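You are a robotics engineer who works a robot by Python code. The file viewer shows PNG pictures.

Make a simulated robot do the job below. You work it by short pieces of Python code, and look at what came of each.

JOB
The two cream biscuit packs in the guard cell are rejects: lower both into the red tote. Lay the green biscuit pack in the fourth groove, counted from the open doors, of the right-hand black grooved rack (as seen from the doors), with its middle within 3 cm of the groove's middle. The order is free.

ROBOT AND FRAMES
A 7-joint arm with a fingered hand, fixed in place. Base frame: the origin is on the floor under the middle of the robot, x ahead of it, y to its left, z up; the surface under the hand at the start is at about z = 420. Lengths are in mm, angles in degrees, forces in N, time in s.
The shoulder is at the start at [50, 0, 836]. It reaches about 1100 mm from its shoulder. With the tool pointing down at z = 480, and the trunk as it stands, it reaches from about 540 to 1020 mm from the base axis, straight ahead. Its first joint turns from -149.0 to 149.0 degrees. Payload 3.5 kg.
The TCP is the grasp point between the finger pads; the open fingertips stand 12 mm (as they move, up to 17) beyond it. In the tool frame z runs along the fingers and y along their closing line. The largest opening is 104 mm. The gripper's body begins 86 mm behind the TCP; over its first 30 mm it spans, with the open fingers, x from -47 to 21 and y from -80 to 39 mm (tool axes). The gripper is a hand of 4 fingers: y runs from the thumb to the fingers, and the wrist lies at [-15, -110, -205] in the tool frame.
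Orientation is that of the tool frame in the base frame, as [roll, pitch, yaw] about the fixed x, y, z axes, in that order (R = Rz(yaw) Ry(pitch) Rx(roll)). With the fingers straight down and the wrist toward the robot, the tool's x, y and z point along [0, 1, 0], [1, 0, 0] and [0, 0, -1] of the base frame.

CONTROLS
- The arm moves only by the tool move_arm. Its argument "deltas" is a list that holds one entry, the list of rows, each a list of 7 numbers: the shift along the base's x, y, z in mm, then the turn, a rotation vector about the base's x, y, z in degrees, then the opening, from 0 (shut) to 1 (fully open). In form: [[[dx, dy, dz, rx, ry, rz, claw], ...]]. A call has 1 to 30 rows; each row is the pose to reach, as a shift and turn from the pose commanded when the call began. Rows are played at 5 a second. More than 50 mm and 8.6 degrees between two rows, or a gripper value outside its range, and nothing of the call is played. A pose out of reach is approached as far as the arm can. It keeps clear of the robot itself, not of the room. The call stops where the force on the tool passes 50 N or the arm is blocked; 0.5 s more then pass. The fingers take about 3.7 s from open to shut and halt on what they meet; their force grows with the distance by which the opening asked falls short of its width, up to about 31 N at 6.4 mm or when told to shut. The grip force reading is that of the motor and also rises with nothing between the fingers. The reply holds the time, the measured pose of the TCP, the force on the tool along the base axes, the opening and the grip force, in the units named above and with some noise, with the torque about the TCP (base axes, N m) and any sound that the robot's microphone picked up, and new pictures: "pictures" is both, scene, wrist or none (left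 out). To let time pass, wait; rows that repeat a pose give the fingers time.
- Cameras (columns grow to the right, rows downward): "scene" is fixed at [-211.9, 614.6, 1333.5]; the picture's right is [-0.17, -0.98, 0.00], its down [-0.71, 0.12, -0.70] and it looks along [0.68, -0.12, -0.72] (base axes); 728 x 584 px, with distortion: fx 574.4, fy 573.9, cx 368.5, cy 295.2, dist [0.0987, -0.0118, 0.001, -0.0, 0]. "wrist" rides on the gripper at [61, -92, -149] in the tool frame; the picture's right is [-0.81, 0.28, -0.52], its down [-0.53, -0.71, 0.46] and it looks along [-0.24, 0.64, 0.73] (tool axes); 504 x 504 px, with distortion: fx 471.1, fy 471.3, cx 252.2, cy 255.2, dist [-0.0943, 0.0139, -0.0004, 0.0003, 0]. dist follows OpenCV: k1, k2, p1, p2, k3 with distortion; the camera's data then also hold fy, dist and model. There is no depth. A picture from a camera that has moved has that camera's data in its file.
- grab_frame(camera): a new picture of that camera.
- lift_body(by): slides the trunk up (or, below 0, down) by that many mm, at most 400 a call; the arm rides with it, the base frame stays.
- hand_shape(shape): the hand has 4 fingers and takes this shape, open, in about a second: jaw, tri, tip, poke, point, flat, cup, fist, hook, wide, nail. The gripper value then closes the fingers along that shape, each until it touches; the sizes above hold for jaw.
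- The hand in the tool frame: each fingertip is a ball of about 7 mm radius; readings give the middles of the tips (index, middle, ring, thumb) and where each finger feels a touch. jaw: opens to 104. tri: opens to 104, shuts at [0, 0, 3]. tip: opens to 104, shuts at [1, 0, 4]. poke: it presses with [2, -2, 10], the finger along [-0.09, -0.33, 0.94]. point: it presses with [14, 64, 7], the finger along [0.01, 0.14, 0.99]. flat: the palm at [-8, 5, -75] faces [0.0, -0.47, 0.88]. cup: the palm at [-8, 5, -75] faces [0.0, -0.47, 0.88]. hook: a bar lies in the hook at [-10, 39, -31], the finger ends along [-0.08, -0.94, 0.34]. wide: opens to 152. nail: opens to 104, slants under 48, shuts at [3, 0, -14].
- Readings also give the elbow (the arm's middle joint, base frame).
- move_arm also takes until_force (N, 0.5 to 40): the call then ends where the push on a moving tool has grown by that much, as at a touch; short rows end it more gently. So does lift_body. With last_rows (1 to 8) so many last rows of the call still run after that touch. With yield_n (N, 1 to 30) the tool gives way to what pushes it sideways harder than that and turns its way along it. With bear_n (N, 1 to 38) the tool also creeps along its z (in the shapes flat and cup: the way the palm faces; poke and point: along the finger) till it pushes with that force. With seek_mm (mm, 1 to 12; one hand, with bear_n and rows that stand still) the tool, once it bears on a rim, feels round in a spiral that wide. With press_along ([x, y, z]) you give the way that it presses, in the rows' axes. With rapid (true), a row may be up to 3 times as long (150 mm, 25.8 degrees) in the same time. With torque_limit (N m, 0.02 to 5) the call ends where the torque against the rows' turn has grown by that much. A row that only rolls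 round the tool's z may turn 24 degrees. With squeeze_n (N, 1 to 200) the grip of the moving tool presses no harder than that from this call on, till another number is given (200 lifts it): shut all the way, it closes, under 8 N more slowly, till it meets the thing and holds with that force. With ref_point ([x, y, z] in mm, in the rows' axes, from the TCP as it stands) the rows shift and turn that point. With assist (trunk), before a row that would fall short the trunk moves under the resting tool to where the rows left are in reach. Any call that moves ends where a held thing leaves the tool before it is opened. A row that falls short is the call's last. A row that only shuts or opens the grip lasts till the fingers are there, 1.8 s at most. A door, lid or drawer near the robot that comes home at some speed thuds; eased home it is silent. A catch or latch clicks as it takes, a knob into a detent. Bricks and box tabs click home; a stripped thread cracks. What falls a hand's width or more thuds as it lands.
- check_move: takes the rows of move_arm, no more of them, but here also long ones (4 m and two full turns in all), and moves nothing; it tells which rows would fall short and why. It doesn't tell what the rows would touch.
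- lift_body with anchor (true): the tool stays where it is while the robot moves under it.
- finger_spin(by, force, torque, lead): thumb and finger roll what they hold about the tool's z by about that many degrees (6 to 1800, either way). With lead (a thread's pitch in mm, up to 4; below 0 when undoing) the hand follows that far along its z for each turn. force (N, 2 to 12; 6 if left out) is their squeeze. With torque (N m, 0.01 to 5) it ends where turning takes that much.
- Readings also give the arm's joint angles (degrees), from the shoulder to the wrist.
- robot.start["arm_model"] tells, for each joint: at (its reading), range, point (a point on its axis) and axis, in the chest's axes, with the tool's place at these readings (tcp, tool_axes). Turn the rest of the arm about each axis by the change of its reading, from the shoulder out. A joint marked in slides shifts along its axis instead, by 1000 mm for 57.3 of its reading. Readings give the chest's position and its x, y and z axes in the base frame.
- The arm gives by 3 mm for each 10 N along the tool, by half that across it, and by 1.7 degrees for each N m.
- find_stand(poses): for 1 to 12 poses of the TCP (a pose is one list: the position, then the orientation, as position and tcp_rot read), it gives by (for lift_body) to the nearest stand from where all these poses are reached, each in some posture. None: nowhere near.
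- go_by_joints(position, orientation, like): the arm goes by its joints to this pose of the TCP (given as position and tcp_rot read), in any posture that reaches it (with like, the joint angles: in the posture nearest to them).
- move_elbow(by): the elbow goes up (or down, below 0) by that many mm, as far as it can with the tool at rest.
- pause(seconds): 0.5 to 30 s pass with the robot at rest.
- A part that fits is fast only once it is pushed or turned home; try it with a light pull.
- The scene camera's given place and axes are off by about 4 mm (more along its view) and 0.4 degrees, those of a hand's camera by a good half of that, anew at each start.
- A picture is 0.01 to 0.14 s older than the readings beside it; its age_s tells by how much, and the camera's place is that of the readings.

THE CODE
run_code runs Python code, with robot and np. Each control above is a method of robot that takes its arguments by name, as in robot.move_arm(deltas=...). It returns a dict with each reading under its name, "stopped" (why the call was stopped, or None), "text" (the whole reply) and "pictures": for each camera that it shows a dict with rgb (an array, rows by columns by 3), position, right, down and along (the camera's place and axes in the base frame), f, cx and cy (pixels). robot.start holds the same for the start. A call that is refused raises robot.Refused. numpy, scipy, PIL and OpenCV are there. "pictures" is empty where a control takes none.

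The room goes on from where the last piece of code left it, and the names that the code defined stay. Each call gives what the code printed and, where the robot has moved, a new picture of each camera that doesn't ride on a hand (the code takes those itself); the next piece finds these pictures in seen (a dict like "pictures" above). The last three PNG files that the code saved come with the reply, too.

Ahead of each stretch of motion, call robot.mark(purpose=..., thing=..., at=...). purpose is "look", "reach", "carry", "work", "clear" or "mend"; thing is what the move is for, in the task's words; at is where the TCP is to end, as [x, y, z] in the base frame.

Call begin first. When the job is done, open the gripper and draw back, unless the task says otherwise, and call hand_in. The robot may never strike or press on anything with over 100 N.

Request:
begin()

```text
The code runs in /workdir/runs/start0.
clock: 0.0
position: [-0.6, 567.7, 818.2]
tcp_rot: [179.9, -0.1, 90.0]
ft_force: [-0.1, -0.3, -0.6]
wrist_torque: [0.01, 0.0, 0.0]
width: 103.6
finger_force: 0.2
shape: jaw
fingertips: [[6.2, 57.1, 2.8], [-11.2, 59.1, 4.3], [-27.7, 58.9, 0.1], [-0.5, -59.3, 2.1]]
joint angles: [-106.1, 108.3, 6.3, 5.4, -39.3, -114.1, 91.3]
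elbow: [-81.1, 460.3, 994.5]
trunk travel left (down, up): [-321.0, 389.0]
chest position: [-2.0, 0.7, 835.5]
chest axes: [[1.0, 0.0004, 0.0013], [-0.0004, 1.0, -0.0012], [-0.0013, 0.0012, 1.0]]
at 0 s; pictures: scene
```

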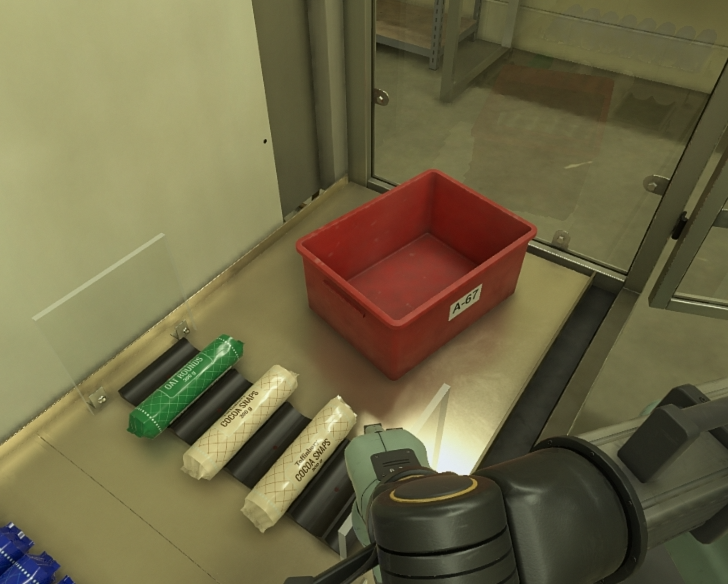

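```python
from PIL import Image
import json
print({k:(v if k not in('pictures',) else None) for k,v in robot.start.items()})
r=robot.grab_frame(camera='wrist')
print(r['text'])
w=r['pictures']['wrist']
print({k:v for k,v in w.items() if k!='rgb'})
Image.fromarray(w['rgb']).resize((1008,1008),Image.LANCZOS).save('w0.png')
r=robot.grab_frame(camera='scene')
s=r['pictures']['scene']
print({k:v for k,v in s.items() if k!='rgb'})
Image.fromarray(s['rgb']).resize((1456,1168),Image.LANCZOS).save('s0.png')
```

```text
{'stopped': None, 'text': 'clock: 0.0\nposition: [-0.6, 567.7, 818.2]\ntcp_rot: [179.9, -0.1, 90.0]\nft_force: [-0.1, -0.3, -0.6]\nwrist_torque: [0.01, 0.0, 0.0]\nwidth: 103.6\nfinger_force: 0.2\nshape: jaw\nfingertips: [[6.2, 57.1, 2.8], [-11.2, 59.1, 4.3], [-27.7, 58.9, 0.1], [-0.5, -59.3, 2.1]]\njoint angles: [-106.1, 108.3, 6.3, 5.4, -39.3, -114.1, 91.3]\nelbow: [-81.1, 460.3, 994.5]\ntrunk travel left (down, up): [-321.0, 389.0]\nchest position: [-2.0, 0.7, 835.5]\nchest axes: [[1.0, 0.0004, 0.0013], [-0.0004, 1.0, -0.0012], [-0.0013, 0.0012, 1.0]]', 'clock': 0.0, 'position': [-0.6, 567.7, 818.2], 'tcp_rot': [179.9, -0.1, 90.0], 'ft_force': [-0.1, -0.3, -0.6], 'wrist_torque': [0.01, 0.0, 0.0], 'width': 103.6, 'finger_force': 0.2, 'shape': 'jaw', 'fingertips': [[6.2, 57.1, 2.8], [-11.2, 59.1, 4.3], [-27.7, 58.9, 0.1], [-0.5, -59.3, 2.1]], 'joint angles': [-106.1, 108.3, 6.3, 5.4, -39.3, -114.1, 91.3], 'elbow': [-81.1, 460.3, 994.5], 'trunk travel left (down, up)': [-321.0, 389.0], 'chest position': [-2.0, 0.7, 835.5], 'chest axes': [[1.0, 0.0004, 0.0013], [-0.0004, 1.0, -0.0012], [-0.0013, 0.0012, 1.0]], 'pictures': None, 'arm_model': {'at': [-106.06, 108.25, 6.29, 5.39, -39.3, -114.07, 91.34], 'range': [[-147.0, 147.0], [38.0, 138.0], [0.0, 14.0], [0.0, 14.0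], [-164.0, 164.0], [-115.0, 115.0], [-172.0, 172.0]], 'point': [[50.9, -0.9, -129.4], [51.1, -1.0, 0.6], [-51.2, 354.5, 123.2], [-81.1, 458.5, 159.1], [-81.1, 458.5, 159.1], [-107.3, 549.7, 190.5], [-68.3, 549.8, 138.6]], 'axis': [[-0.0013, 0.0012, -1.0], [0.961, 0.2766, -0.0009], [-0.2623, 0.9122, 0.3146], [-0.2623, 0.9122, 0.3146], [-0.2623, 0.9122, 0.3146], [0.7993, 0.0227, 0.6005], [0.6006, 0.0014, -0.7995]], 'slides': [False, False, True, True, False, False, False], 'tcp': [2.8, 565.1, -14.8], 'tool_axes': [[-0.0004, 1.0, 0.0015], [1.0, 0.0004, -0.0015], [-0.0015, 0.0015, -1.0]]}}
taken
{'position': array([-92.5, 628.7, 968.5]), 'right': array([ 0.2749, -0.8098,  0.5182]), 'down': array([-0.7139, -0.5329, -0.4543]), 'along': array([ 0.6441, -0.245 , -0.7247]), 'f': 471.1, 'cx': 252.2, 'cy': 255.2, 'fy': 471.3, 'dist': array([-0.0943,  0.0139, -0.0004,  0.0003,  0.    ]), 'model': 'radial', 'age_s': 0.117}
{'position': array([-211.9,  614.6, 1333.5]), 'right': array([-0.1738, -0.9848,  0.    ]), 'down': array([-0.7079,  0.1249, -0.6952]), 'along': array([ 0.6846, -0.1208, -0.7188]), 'f': 574.4, 'cx': 368.5, 'cy': 295.2, 'fy': 573.9, 'dist': array([ 0.0987, -0.0118,  0.001 , -0.    ,  0.    ]), 'model': 'radial', 'age_s': 0.131}
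at 0 s; pictures: w0.png, s0.png
```

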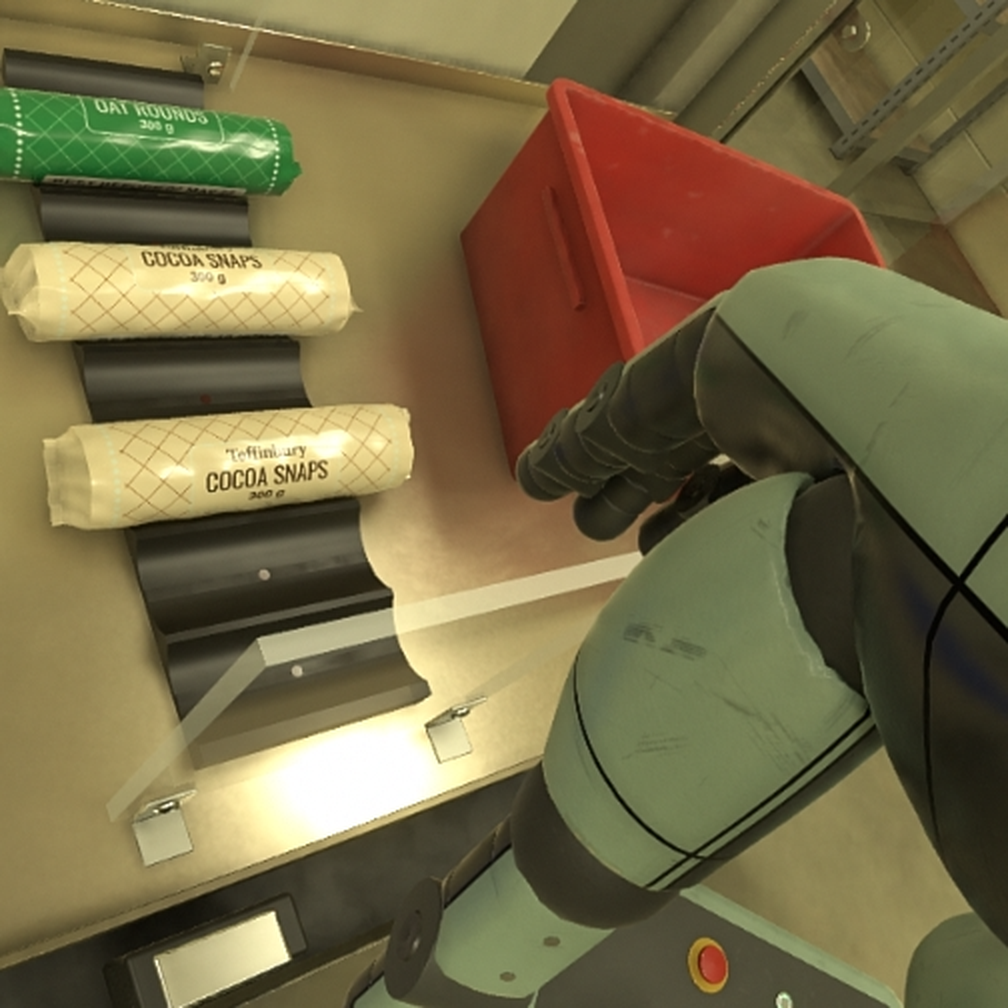

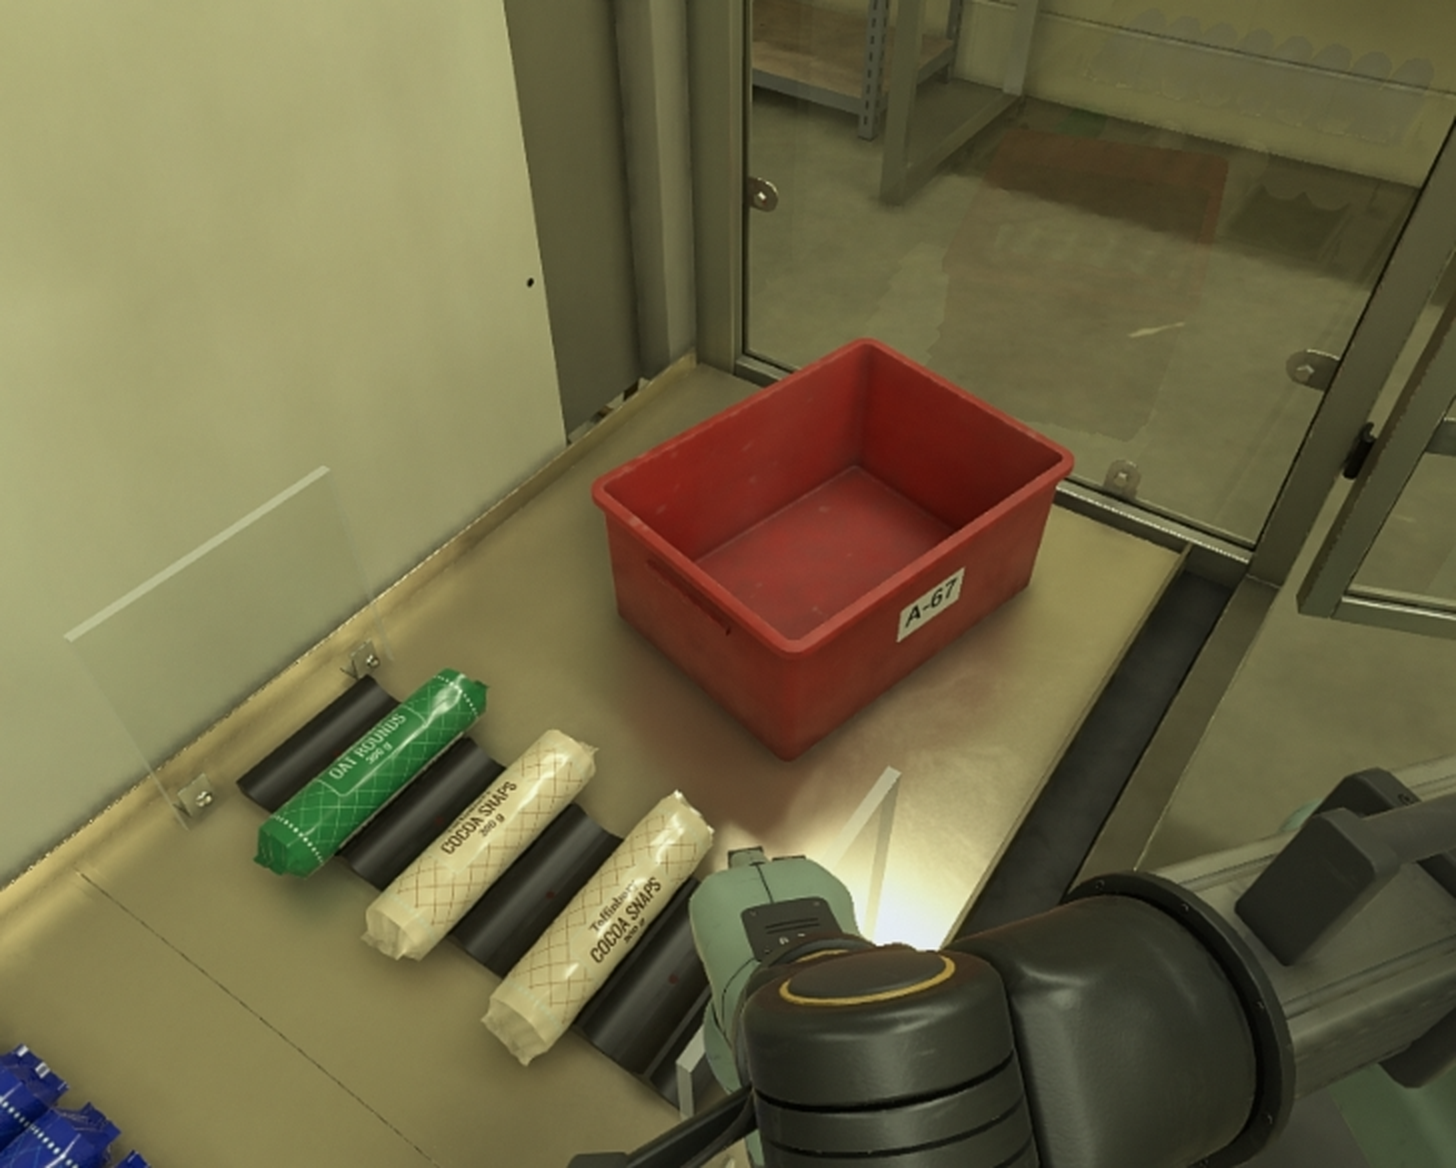

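```python
import cv2
from scipy.spatial.transform import Rotation as Rot
def K(c): return np.array([[c['f'],0,c['cx']],[0,c.get('fy',c['f']),c['cy']],[0,0,1.]])
def ray(c,uv):
    p=cv2.undistortPointsIter(np.array([[uv]],float),K(c),np.array(c['dist'],float),None,None,(3,100,1e-9))[0,0]
    d=p[0]*np.array(c['right'])+p[1]*np.array(c['down'])+np.array(c['along'])
    return np.array(c['position'],float),d/np.linalg.norm(d)
def onz(c,uv,z):
    o,d=ray(c,uv); return o+d*(z-o[2])/d[2]
def proj(c,P):
    P=np.atleast_2d(np.array(P,float))-np.array(c['position'])
    Q=np.stack([P@c['right'],P@c['down'],P@c['along']],1)
    return cv2.projectPoints(Q,np.zeros(3),np.zeros(3),K(c),np.array(c['dist'],float))[0][:,0]
def tri(*obs):
    A=np.zeros((3,3));b=np.zeros(3);rs=[]
    for c,uv in obs:
        o,d=ray(c,uv);M=np.eye(3)-np.outer(d,d);A+=M;b+=M@o;rs.append((o,M))
    P=np.linalg.solve(A,b)
    return P.round(1),[round(float(np.linalg.norm(M@(P-o))),1) for o,M in rs]
def crop(c,box,sc,name,gamma=1.0,grid=True):
    im=c['rgb'][box[1]:box[3],box[0]:box[2]]
    im=(255*(im/255.)**gamma).astype(np.uint8)
    im=cv2.resize(im,None,fx=sc,fy=sc,interpolation=cv2.INTER_CUBIC)
    if grid:
        for x in range((box[0]//20+1)*20,box[2],20):
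            X=int((x-box[0]+.5)*sc); cv2.line(im,(X,0),(X,8),(0,255,255),1); cv2.putText(im,str(x),(X-12,20),0,.4,(0,255,255),1)
        for y in range((box[1]//20+1)*20,box[3],20):
            Y=int((y-box[1]+.5)*sc); cv2.line(im,(0,Y),(8,Y),(0,255,255),1); cv2.putText(im,str(y),(10,Y+4),0,.4,(0,255,255),1)
    Image.fromarray(im).save(name)
def avg(cam,n=6):
    fs=[robot.grab_frame(camera=cam)['pictures'][cam] for i in range(n)]
    c=dict(fs[-1]); c['rgb']=np.mean([f['rgb'] for f in fs],0).astype(np.uint8); return c
s0=avg('scene');w0=avg('wrist')
crop(s0,(80,300,400,584),4,'a.png',.7)
crop(w0,(0,0,260,240),5,'b.png',.7)
crop(w0,(0,200,330,460),4,'c.png',.7)
```

```text
at 0 s; pictures: a.png, b.png, c.png
```

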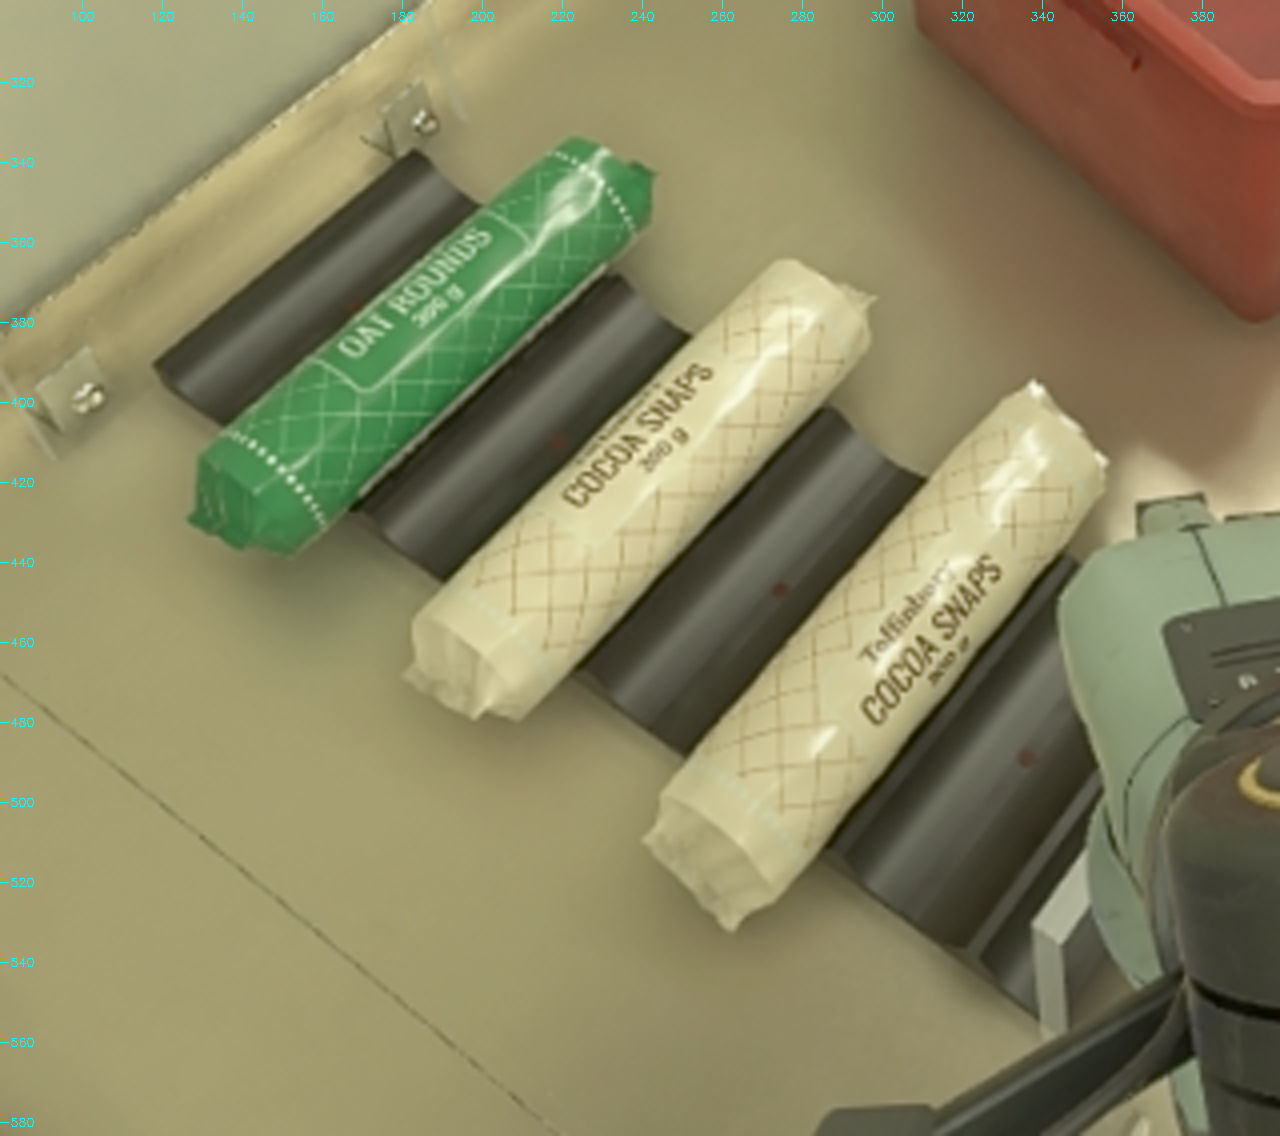

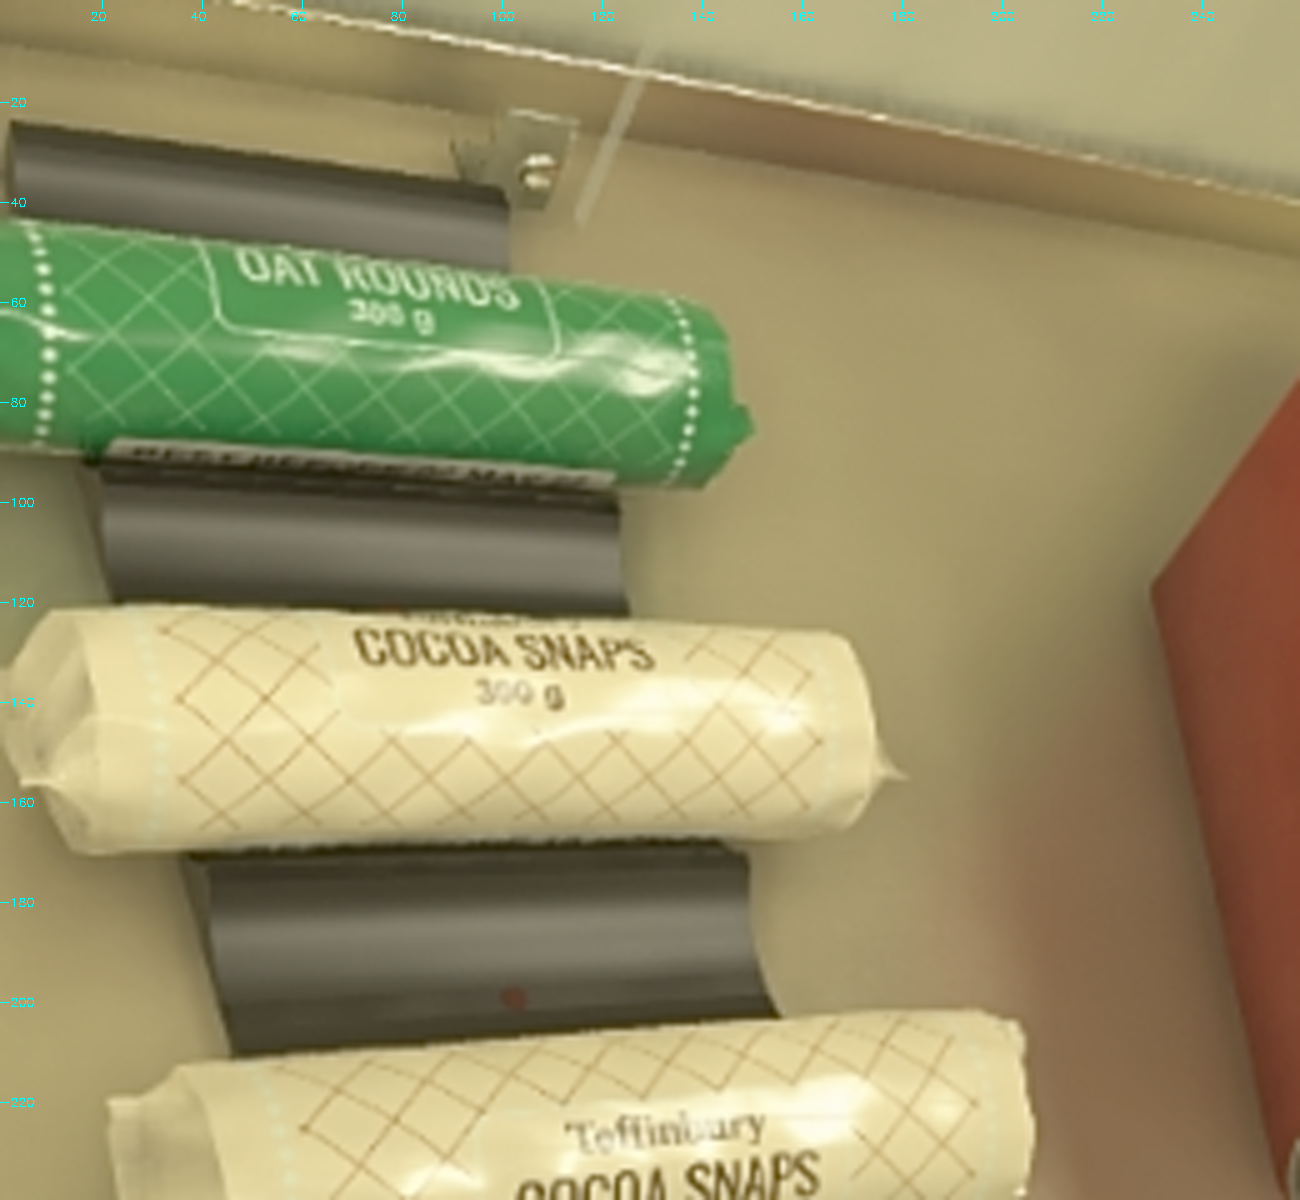

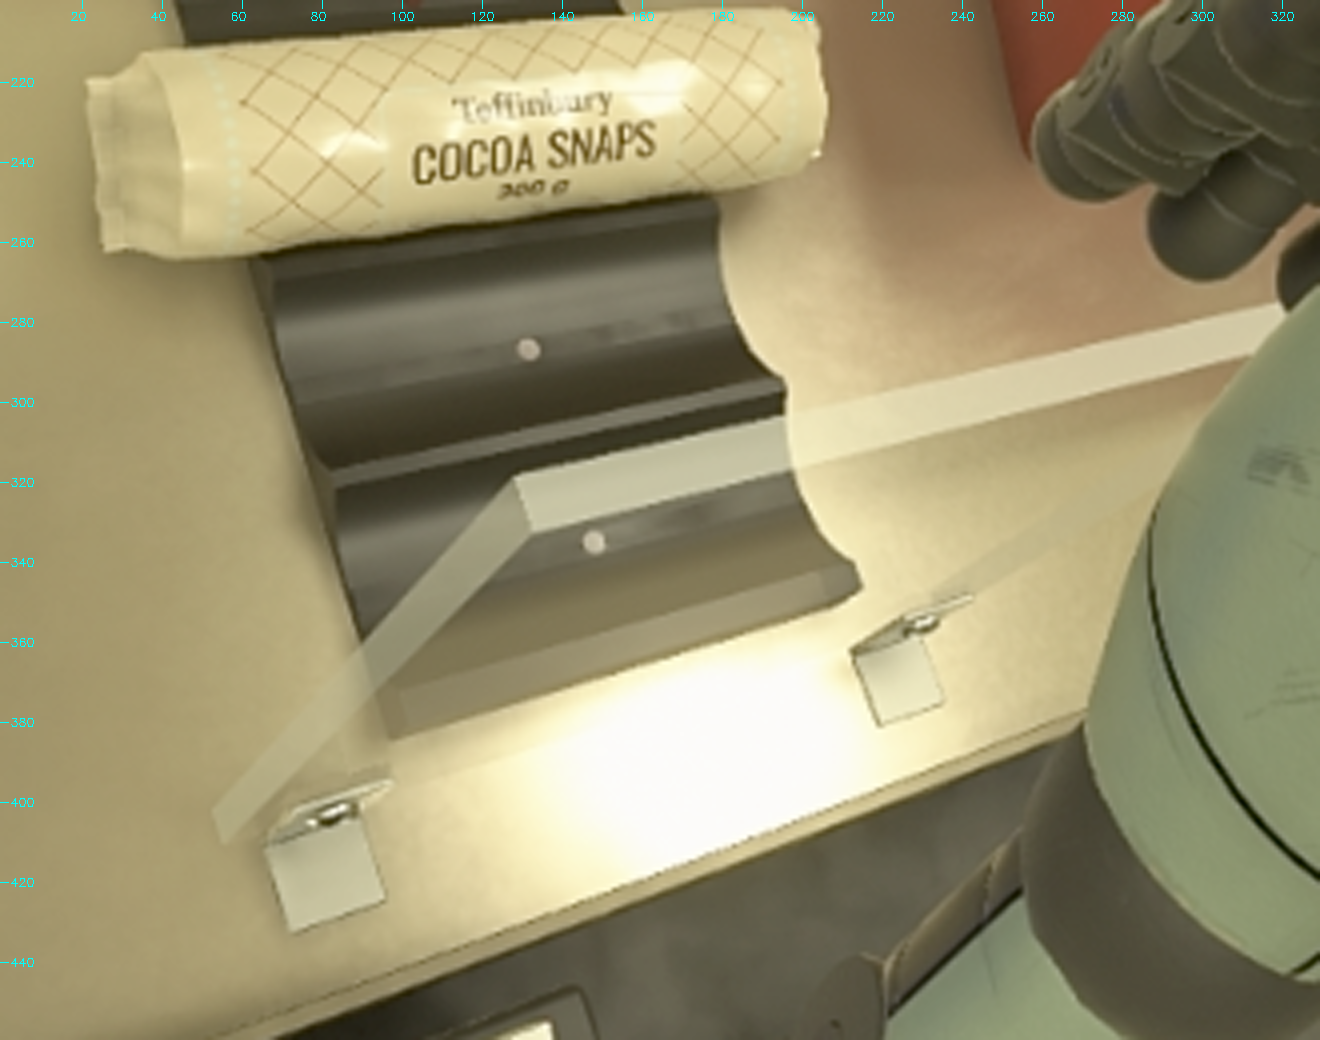

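```python
A=lambda x,y:(80+x/4-.5,300+y/4-.5)
B=lambda x,y:(x/5-.5,y/5-.5)
C=lambda x,y:(x/4-.5,200+y/4-.5)
S2=lambda x,y:(x/2-.5,y/2-.5)
print('dot4',tri((s0,A(781,590)),(w0,B(514,997))))
print('dot2',tri((s0,A(1026,758)),(w0,C(528,349))))
print('screw far',tri((s0,A(425,122)),(w0,B(538,172))))
print('rack far R',tri((s0,A(417,149)),(w0,B(505,187))))
print('rack far L',tri((s0,A(154,366)),(w0,B(12,121))))
print('ridge 4/5 R',tri((s0,A(832,407)),(w0,B(748,853))))
print('ridge 6/7 R',tri((s0,A(620,275)),(w0,B(620,503))))
print('ridge 1/2 L',tri((s0,A(975,955)),(w0,C(333,480))))
print('plate top L far',tri((s0,A(1034,922)),(w0,C(514,476))))
print('plate top L near',tri((s0,A(1056,943)),(w0,C(533,533))))
print('cream5 tip R',tri((s0,A(877,297)),(w0,B(907,776))))
print('cream3 tip L1',tri((s0,A(643,840)),(w0,C(88,79))))
print('cream3 tip L2',tri((s0,A(733,931)),(w0,C(105,251))))
print('cream3 C',tri((s0,A(873,712)),(w0,C(424,165))))
print('cream3 S',tri((s0,A(990,570)),(w0,C(647,138))))
print('cream5 C',tri((s0,A(574,497)),(w0,B(368,648))))
print('cream5 S',tri((s0,A(704,373)),(w0,B(643,655))))
print('green O',tri((s0,A(352,347)),(w0,B(252,266))))
print('green S',tri((s0,A(482,238)),(w0,B(507,293))))
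print('tote rim corner',tri((s0,S2(594,488)),(w0,S2(553,82))))
print('tote bottom corner',tri((s0,S2(619,613)),(w0,S2(461,237))))
print('tote rim far corner',tri((s0,S2(868,338)),(w0,S2(856,202))))
```

```text
dot4 (array([306.9, 681.5, 447.7]), [3.0, 3.0])
dot2 (array([201.1, 590.7, 473.7]), [2.4, 2.4])
screw far (array([587.3, 836.3, 463. ]), [3.9, 3.9])
rack far R (array([570.2, 839.3, 463.1]), [3.9, 3.9])
rack far L (array([468.7, 949.1, 456.5]), [4.2, 4.2])
ridge 4/5 R (array([379.5, 652.3, 468.3]), [3.4, 3.4])
ridge 6/7 R (array([472. , 743.4, 466.3]), [3.6, 3.6])
ridge 1/2 L (array([115.7, 619.2, 513.3]), [1.6, 1.6])
plate top L far (array([ 43.5, 601.2, 706.5]), [1.9, 1.9])
plate top L near (array([ 31.1, 596.4, 719.7]), [2.5, 2.5])
cream5 tip R (array([416.9, 627.1, 492.9]), [3.4, 3.4])
cream3 tip L1 (array([198.7, 736.7, 473.9]), [2.8, 2.8])
cream3 tip L2 (array([172.6, 708.4, 440.8]), [2.5, 2.5])
cream3 C (array([214.8, 645.5, 506. ]), [3.0, 3.0])
cream3 S (array([261. , 595.1, 513.4]), [2.8, 2.8])
cream5 C (array([338. , 758.7, 495.7]), [3.5, 3.5])
cream5 S (array([378.9, 702.6, 509.6]), [3.3, 3.3])
green O (array([430.8, 852.5, 497.2]), [3.7, 3.7])
green S (array([471.9, 797.2, 507.6]), [3.6, 3.6])
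tote rim corner (array([636.2, 602.4, 610.3]), [2.5, 2.5])
tote bottom corner (array([625.8, 590.2, 442.9]), [4.4, 4.4])
tote rim far corner (array([810.6, 289.3, 626.9]), [2.5, 2.5])
at 0 s; pictures: none, as the robot has not moved
```

```python
crop(s0,(280,150,560,400),5,'a.png',.7)
crop(s0,(20,220,260,430),5,'b.png',1.0)
crop(s0,(320,360,520,584),5,'c.png',.8)
```

```text
at 0 s; pictures: a.png, b.png, c.png
```

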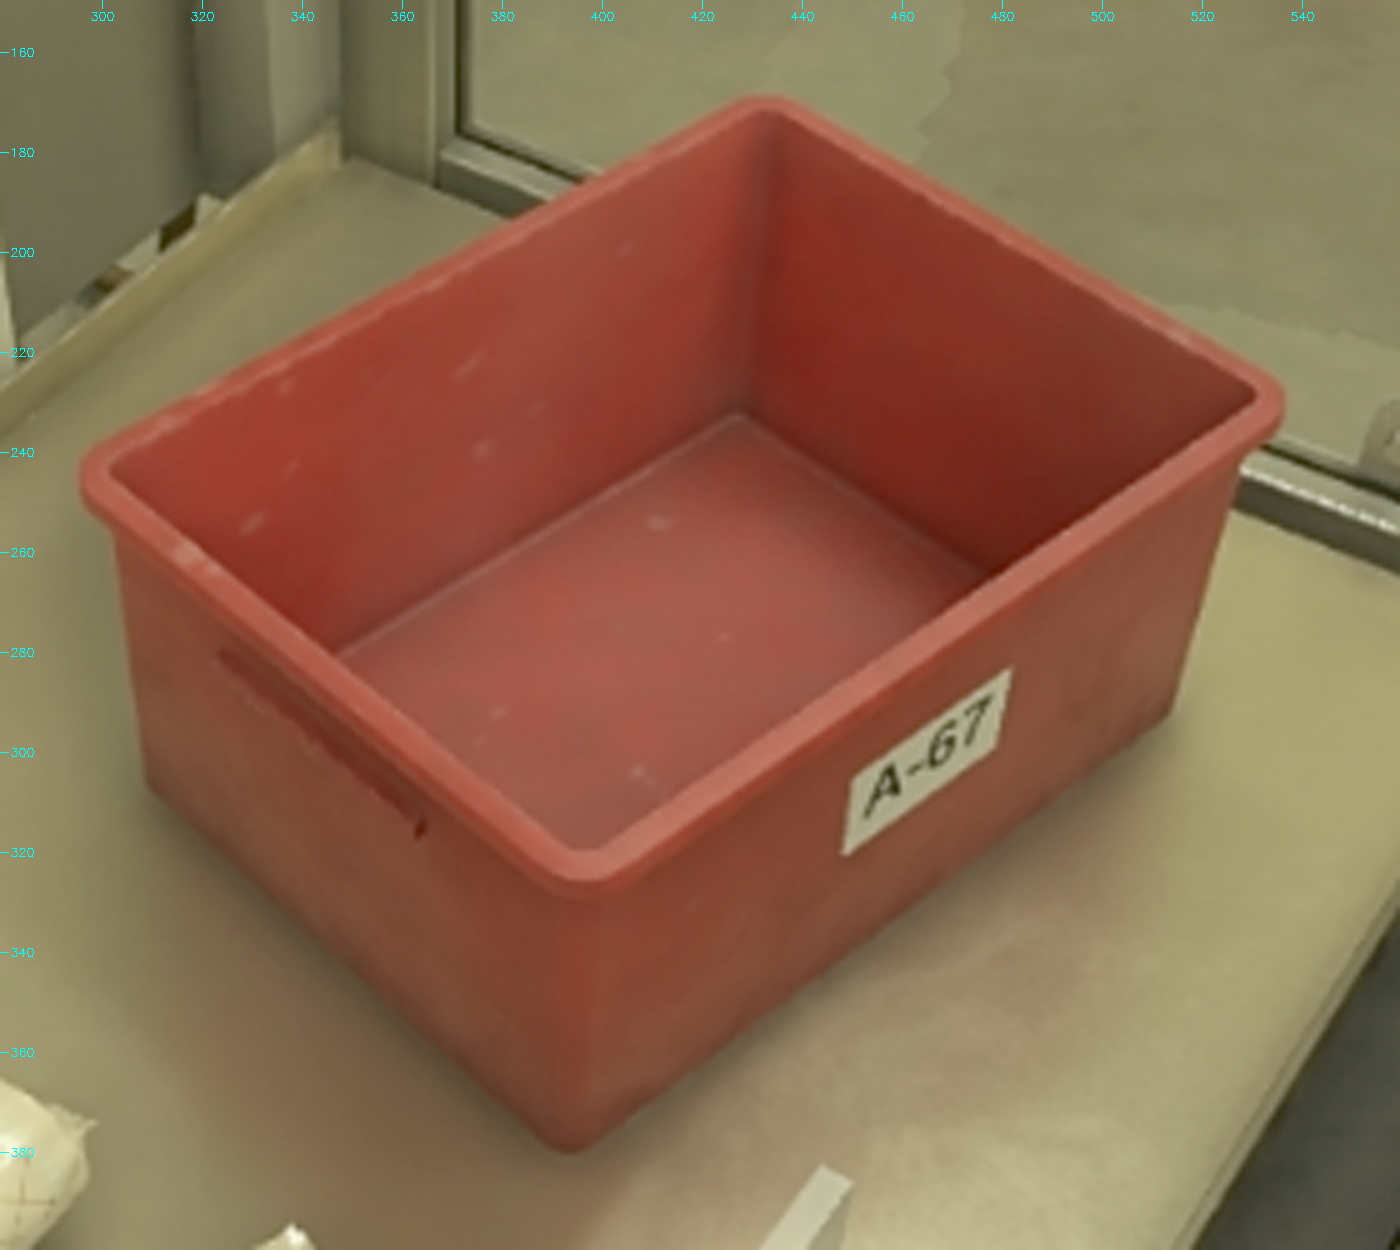

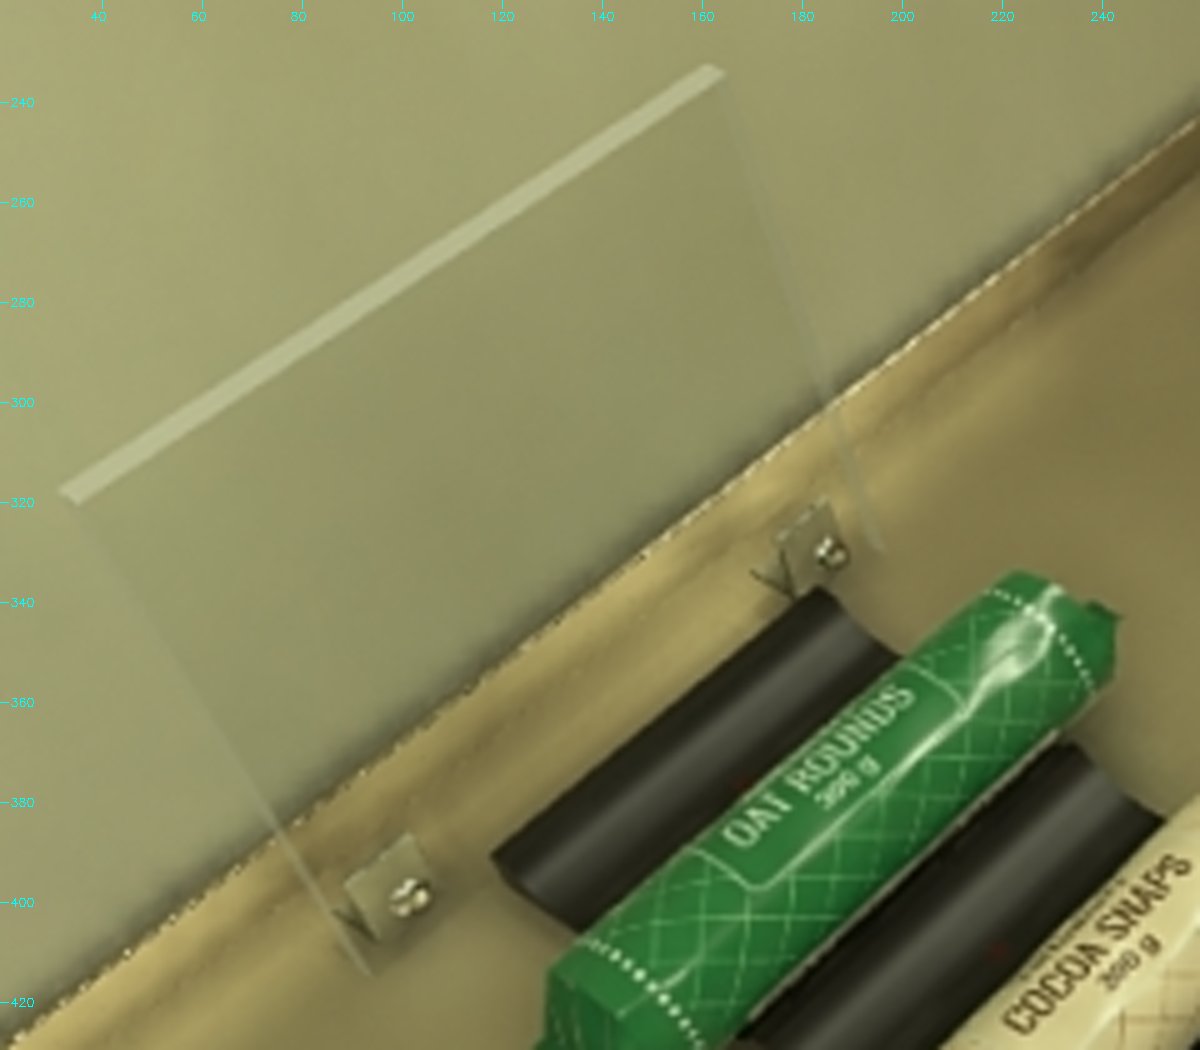

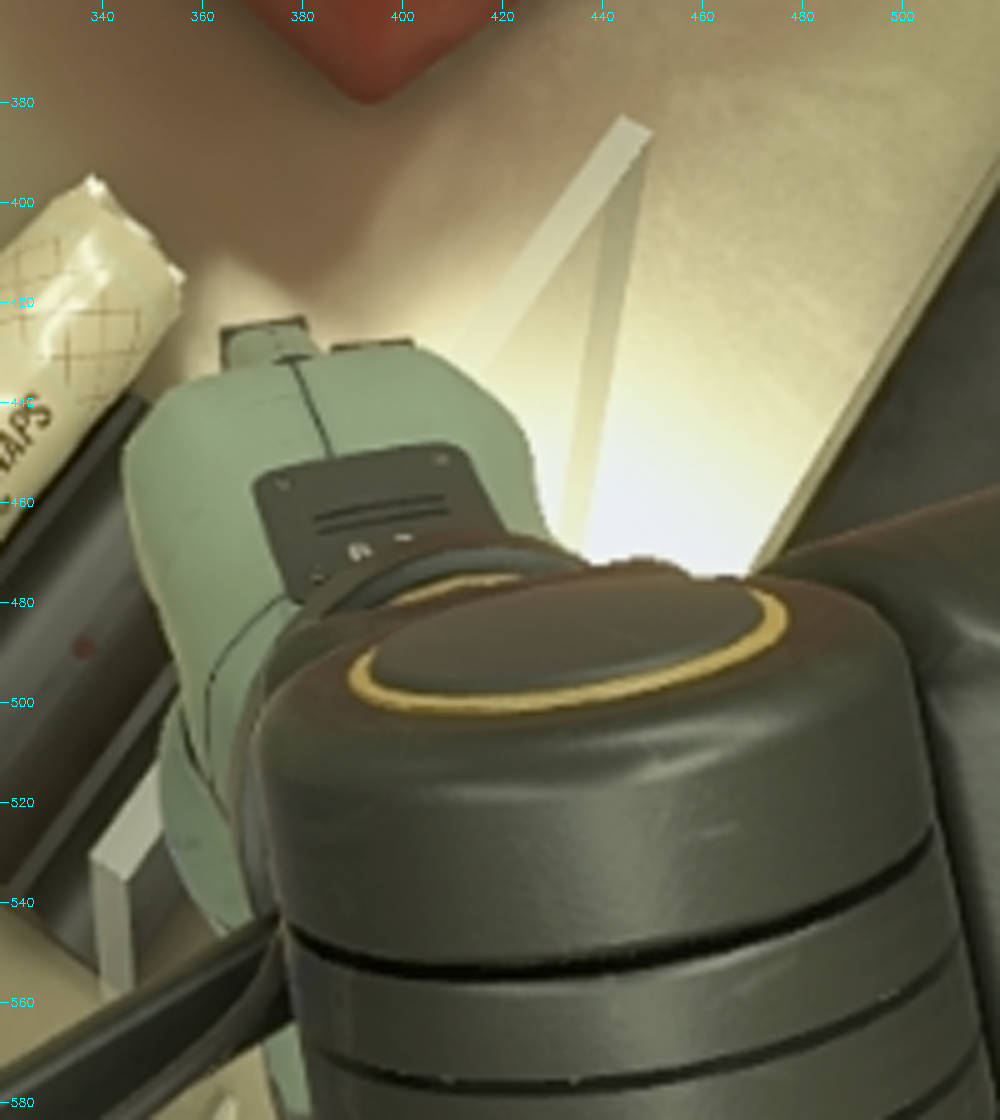

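```python
from scipy.optimize import least_squares
T=lambda x,y:(280+x/5-.5,150+y/5-.5)
P_=lambda x,y:(20+x/5-.5,220+y/5-.5)
N_=lambda x,y:(320+x/5-.5,360+y/5-.5)
def adj(c,e):
    R=Rot.from_rotvec(np.radians(e[3:6])).as_matrix()
    d=dict(c); d['position']=np.array(c['position'])+e[:3]
    for k in('right','down','along'): d[k]=R@np.array(c[k])
    return d
init=dict(x=310,y=680,th=43,p=65,L=150,zr=455,zg=435,zt=420,rw=3,ue=300,un=-240,upf=320,upn=-260,pw=110,zp=660,pt=8,
  tx=640,ty=360,tth=35,ta=120,tb=170,tz=600,ta0=115,tb0=165)
names=list(init)
def W(m,u,v,z):
    t=np.radians(m['th']); return np.array([m['x']+u*np.cos(t)+v*np.sin(t),m['y']+u*np.sin(t)-v*np.cos(t),z])
def WT(m,u,v,z):
    t=np.radians(m['tth']); return np.array([m['tx']+u*np.cos(t)+v*np.sin(t),m['ty']+u*np.sin(t)-v*np.cos(t),z])
obs=[
('s',A(781,590),lambda m:W(m,0,0,m['zg'])),('w',B(514,997),lambda m:W(m,0,0,m['zg'])),
('s',A(1026,758),lambda m:W(m,-2*m['p'],0,m['zg'])),('w',C(528,349),lambda m:W(m,-2*m['p'],0,m['zg'])),
('w',C(594,542),lambda m:W(m,-3*m['p'],0,m['zg'])),
('s',A(557,440),lambda m:W(m,2*m['p'],0,m['zg'])),
('s',A(354,305),lambda m:W(m,4*m['p'],0,m['zg'])),
('s',A(417,149),lambda m:W(m,m['ue'],m['L']/2,m['zr'])),('w',B(505,187),lambda m:W(m,m['ue'],m['L']/2,m['zr'])),
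('s',A(154,366),lambda m:W(m,m['ue'],-m['L']/2,m['zr'])),('w',B(12,121),lambda m:W(m,m['ue'],-m['L']/2,m['zr'])),
('s',A(832,407),lambda m:W(m,m['p']/2-m['rw'],m['L']/2,m['zr'])),('w',B(748,853),lambda m:W(m,m['p']/2-m['rw'],m['L']/2,m['zr'])),
('s',A(620,275),lambda m:W(m,2.5*m['p']-m['rw'],m['L']/2,m['zr'])),('w',B(620,503),lambda m:W(m,2.5*m['p']-m['rw'],m['L']/2,m['zr'])),
('w',C(330,471),lambda m:W(m,-2.5*m['p']+m['rw'],-m['L']/2,m['zr'])),('w',C(335,488),lambda m:W(m,-2.5*m['p']-m['rw'],-m['L']/2,m['zr'])),
('w',C(782,378),lambda m:W(m,-2.5*m['p']+m['rw'],m['L']/2,m['zr'])),('w',C(787,390),lambda m:W(m,-2.5*m['p']-m['rw'],m['L']/2,m['zr'])),
('s',A(980,958),lambda m:W(m,-2.5*m['p']-m['rw'],-m['L']/2,m['zr'])),
('w',C(862,587),lambda m:W(m,m['p']-m['ue'],m['L']/2,m['zr'])),
('w',C(392,741),lambda m:W(m,m['p']-m['ue'],-m['L']/2,m['zt'])),
# far plate
('s',P_(77,504),lambda m:W(m,m['upf'],-m['pw'],m['zp'])),('s',P_(725,73),lambda m:W(m,m['upf'],m['pw'],m['zp'])),
('s',P_(58,490),lambda m:W(m,m['upf']+m['pt'],-m['pw'],m['zp'])),('s',P_(708,63),lambda m:W(m,m['upf']+m['pt'],m['pw'],m['zp'])),
('s',P_(372,977),lambda m:W(m,m['upf'],-m['pw'],m['zt'])),('s',P_(886,554),lambda m:W(m,m['upf'],m['pw'],m['zt'])),
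('w',B(583,229),lambda m:W(m,m['upf'],m['pw'],m['zt'])),
# near plate
('s',N_(90,854),lambda m:W(m,m['upn'],-m['pw'],m['zp'])),('s',N_(124,879),lambda m:W(m,m['upn']-m['pt'],-m['pw'],m['zp'])),
('s',N_(623,114),lambda m:W(m,m['upn'],m['pw'],m['zp'])),('s',N_(653,132),lambda m:W(m,m['upn']-m['pt'],m['pw'],m['zp'])),
('w',C(514,476),lambda m:W(m,m['upn'],-m['pw'],m['zp'])),('w',C(533,533),lambda m:W(m,m['upn']-m['pt'],-m['pw'],m['zp'])),
('w',C(213,818),lambda m:W(m,m['upn'],-m['pw'],m['zt'])),('w',C(223,847),lambda m:W(m,m['upn']-m['pt'],-m['pw'],m['zt'])),
# tote inner rim corners
('s',T(102,468),lambda m:WT(m,m['ta'],-m['tb'],m['tz'])),('s',T(766,106),lambda m:WT(m,m['ta'],m['tb'],m['tz'])),
('s',T(1264,394),lambda m:WT(m,-m['ta'],m['tb'],m['tz'])),('s',T(584,858),lambda m:WT(m,-m['ta'],-m['tb'],m['tz'])),
('s',T(140,783),lambda m:WT(m,m['ta0'],-m['tb0'],m['zt'])),('s',T(568,1164),lambda m:WT(m,-m['ta0'],-m['tb0'],m['zt'])),('s',T(1178,710),lambda m:WT(m,-m['ta0'],m['tb0'],m['zt'])),
('w',S2(460,235),lambda m:WT(m,m['ta0'],-m['tb0'],m['zt'])),
]
def res(x):
    m=dict(zip(names,x[12:])); cs={'s':adj(s0,x[:6]),'w':adj(w0,x[6:12])}
    r=[(proj(cs[c],f(m))[0]-uv)/0.7 for c,uv,f in obs]
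    r+= [x[:3]/4,x[3:6]/.35,x[6:9]/2.5,x[9:12]/.3,[(m['zt']-420)/5]]
    return np.concatenate(r)
sol=least_squares(res,np.r_[np.zeros(12),[init[k] for k in names]],loss='soft_l1')
m=dict(zip(names,sol.x[12:])); sd=np.sqrt(np.diag(np.linalg.pinv(sol.jac.T@sol.jac)))
print(sol.x[:12].round(2))
for k,s_ in zip(names,sd[12:]): print(k,round(m[k],1),'+-',round(s_,1))
print((res(sol.x)[:2*len(obs)]*.7).reshape(-1,2).round(1).tolist())
sA=adj(s0,sol.x[:6]);wA=adj(w0,sol.x[6:12])
```

```text
code5:55: RuntimeWarning: invalid value encountered in sqrt
  m=dict(zip(names,sol.x[12:])); sd=np.sqrt(np.diag(np.linalg.pinv(sol.jac.T@sol.jac)))
[-3.08 -4.06  2.78  0.17 -0.15 -0.29  1.03  1.24 -2.48  0.02 -0.06  0.15]
x 310.7 +- 5.7
y 682.0 +- 3.7
th 45.0 +- 0.3
p 66.0 +- 0.8
L 151.3 +- 1.8
zr 458.8 +- 6.7
zg 444.6 +- 6.9
zt 424.8 +- 7.0
rw 2.1 +- 0.4
ue 299.8 +- 3.5
un -437.1 +- nan
upf 321.8 +- 3.7
upn -239.5 +- 2.8
pw 122.1 +- 1.4
zp 680.7 +- 4.8
pt 9.6 +- 0.6
tx 629.1 +- 9.1
ty 362.6 +- 5.6
tth 31.2 +- 0.4
ta 136.4 +- 1.7
tb 185.3 +- 2.2
tz 603.5 +- 5.6
ta0 135.2 +- 1.7
tb0 184.6 +- 2.2
[[-0.6, 0.1], [-0.1, -1.0], [-0.1, 0.1], [0.1, 0.0], [0.2, 0.7], [-0.3, 0.3], [-0.5, 0.5], [-0.4, 0.8], [-0.4, -0.3], [0.5, 0.0], [-0.1, -0.8], [0.9, 1.2], [0.4, 1.4], [0.0, 0.7], [-0.2, 0.4], [0.4, 0.3], [0.2, -0.5], [0.5, 0.0], [0.4, -0.0], [-0.9, -0.7], [-0.2, -1.7], [-4.9, 0.7], [0.1, -0.2], [0.2, -0.1], [-0.2, -0.1], [-0.3, -0.1], [0.5, -0.7], [0.1, -1.1], [0.3, 1.3], [0.3, 0.1], [0.4, 0.1], [-0.1, 0.0], [0.1, -0.3], [-0.1, 0.5], [-0.3, -0.2], [0.2, -1.6], [0.2, -0.2], [-0.0, -0.1], [0.1, 0.0], [-0.1, 0.1], [-0.1, 0.0], [0.3, -0.3], [0.1, 0.1], [-0.0, -0.1], [-0.6, 0.1]]
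at 0 s; pictures: none, as the robot has not moved
```

```python
U=np.array([np.cos(np.radians(m['th'])),np.sin(np.radians(m['th'])),0]);V=np.array([U[1],-U[0],0]);Z=np.array([0,0,1.])
O=np.array([m['x'],m['y'],0])
def uvz(P): P=np.array(P)-O; return np.array([P@U,P@V,P[...,2]]).round(1)
def fitcyl(pts,u0):
    def r(x):
        out=[]
        for c,uv in pts:
            o,d=ray(c,uv); n=np.cross(d,V); n/=np.linalg.norm(n)
            out.append(abs((O+U*x[0]+Z*x[1]-o)@n)-x[2])
        out.append((x[0]-u0)*3)
        return out
    s_=least_squares(r,[u0,472,28]); return s_.x.round(1),np.round(s_.fun,1)
print('c3',fitcyl([(sA,A(700,735)),(sA,A(924,480)),(sA,A(810,869)),(sA,A(1080,535)),(wA,C(200,47)),(wA,C(620,14)),(wA,C(220,258)),(wA,C(740,190))],-66))
print('c5',fitcyl([(sA,A(445,580)),(sA,A(692,335)),(sA,A(560,684)),(sA,A(835,392)),(wA,B(130,605)),(wA,B(700,622)),(wA,B(150,853)),(wA,B(780,838))],66))
print('g7',fitcyl([(sA,A(225,424)),(sA,A(478,204)),(sA,A(325,527)),(sA,A(630,247)),(wA,B(30,221)),(wA,B(600,284)),(wA,B(40,453)),(wA,B(660,487))],198))
for n,c,uv,z in [('c3 tipL1',sA,A(643,840),473),('c3 tipL2',sA,A(733,931),473),('c3 tipR1',sA,A(1034,380),473),('c3 tipR2',sA,A(1109,463),473),
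  ('c3 label',sA,A(932,641),498),('c5 label',sA,A(640,434),501),('g label',sA,A(418,292),501),('g 300',sA,A(438,306),498),('c5 300',wA,B(520,693),500),('g 300',wA,B(392,315),498),('c3 300',wA,C(533,189),490),
  ('g ring L',wA,B(49,330),495),('g ring R',wA,B(694,385),495)]:
    print(n,uvz(onz(c,uv,z)))
for n,uv,z in [('table front edge',S2(1188,545),425),('table front edge2',S2(945,945),425),('sill inner',S2(1240,585),425),('sill outer',S2(1283,588),425),('sill inner2',S2(1075,875),425),('sill outer2',S2(1140,870),425),
   ('back corner',S2(697,364),425),('back edge',S2(0,888),450),('seam',S2(80,872),425),('seam2',S2(430,1165),425),('blue',S2(22,1048),480),('blue2',S2(90,1103),480),('door corner',S2(1300,612),425),('door2',S2(1456,635),425)]:
    print(n,uvz(onz(sA,uv,z)),onz(sA,uv,z).round())
print('shoulder',uvz([50,0,836]),'tcp',uvz([-0.6,567.7,818]),'cam',uvz(s0['position']),'wrist',uvz([-109,550,1026]))
crop(s0,(480,0,728,400),3,'a.png',.7)
crop(s0,(280,370,728,584),3,'b.png',.6)
crop(s0,(0,500,120,584),8,'c.png',.6)
```

```text
c3 (array([-66. , 472.6,  31.7]), array([ 1.6,  1. ,  0.1,  1.4, -1.7, -0.7, -1.2, -0.5,  0.1]))
c5 (array([ 66.1, 472.6,  31. ]), array([ 1.3,  1.6, -0.4,  0.3, -1.8, -0.8,  0.2, -0.4,  0.3]))
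g7 (array([198.2, 473.6,  30.2]), array([ 1.9,  2.4, -1.4, -0.1, -2.5, -1.2,  1.7, -0.8,  0.5]))
c3 tipL1 [ -40.3 -117.   473. ]
c3 tipL2 [ -91.6 -123.   473. ]
c3 tipR1 [-38.7 131.8 473. ]
c3 tipR2 [-91.2 116.  473. ]
c3 label [-90.   -1.9 498. ]
c5 label [ 70.2   1.9 501. ]
g label [203.    1.2 501. ]
g 300 [192.2   1.9 498. ]
c5 300 [ 56.1   1.2 500. ]
g 300 [191.2   1.7 498. ]
c3 300 [-98.6  -3.7 490. ]
g ring L [176.1 -91.9 495. ]
g ring R [179.2  92.3 495. ]
table front edge [-294.2  753.5  425. ] [636. -59. 425.]
table front edge2 [-296.2  161.7  425. ] [216. 358. 425.]
sill inner [-361.6  722.8  425. ] [567. -85. 425.]
sill outer [-400.1  743.7  425. ] [ 554. -127.  425.]
sill inner2 [-358.9  286.3  425. ] [260. 226. 425.]
sill outer2 [-402.9  323.7  425. ] [255. 168. 425.]
back corner [376.1 729.  425. ] [1092.  433.  425.]
back edge [ 381.5 -247.1  450. ] [ 405. 1127.  450.]
seam [ 362.8 -200.   425. ] [ 426. 1080.  425.]
seam2 [ -63.  -203.2  425. ] [122. 781. 425.]
blue [ 219.3 -313.9  480. ] [ 244. 1059.  480.]
blue2 [ 144.  -310.8  480. ] [ 193. 1004.  480.]
door corner [-425.1  717.7  425. ] [ 518. -126.  425.]
door2 [-560.8  772.1  425. ] [ 461. -260.  425.]
shoulder [-666.7  297.5  836. ] tcp [-300.8 -139.5  818. ] cam [-417.  -322.1 1333.5] wrist [-390.  -203.6 1026. ]
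at 0 s; pictures: a.png, b.png, c.png
```

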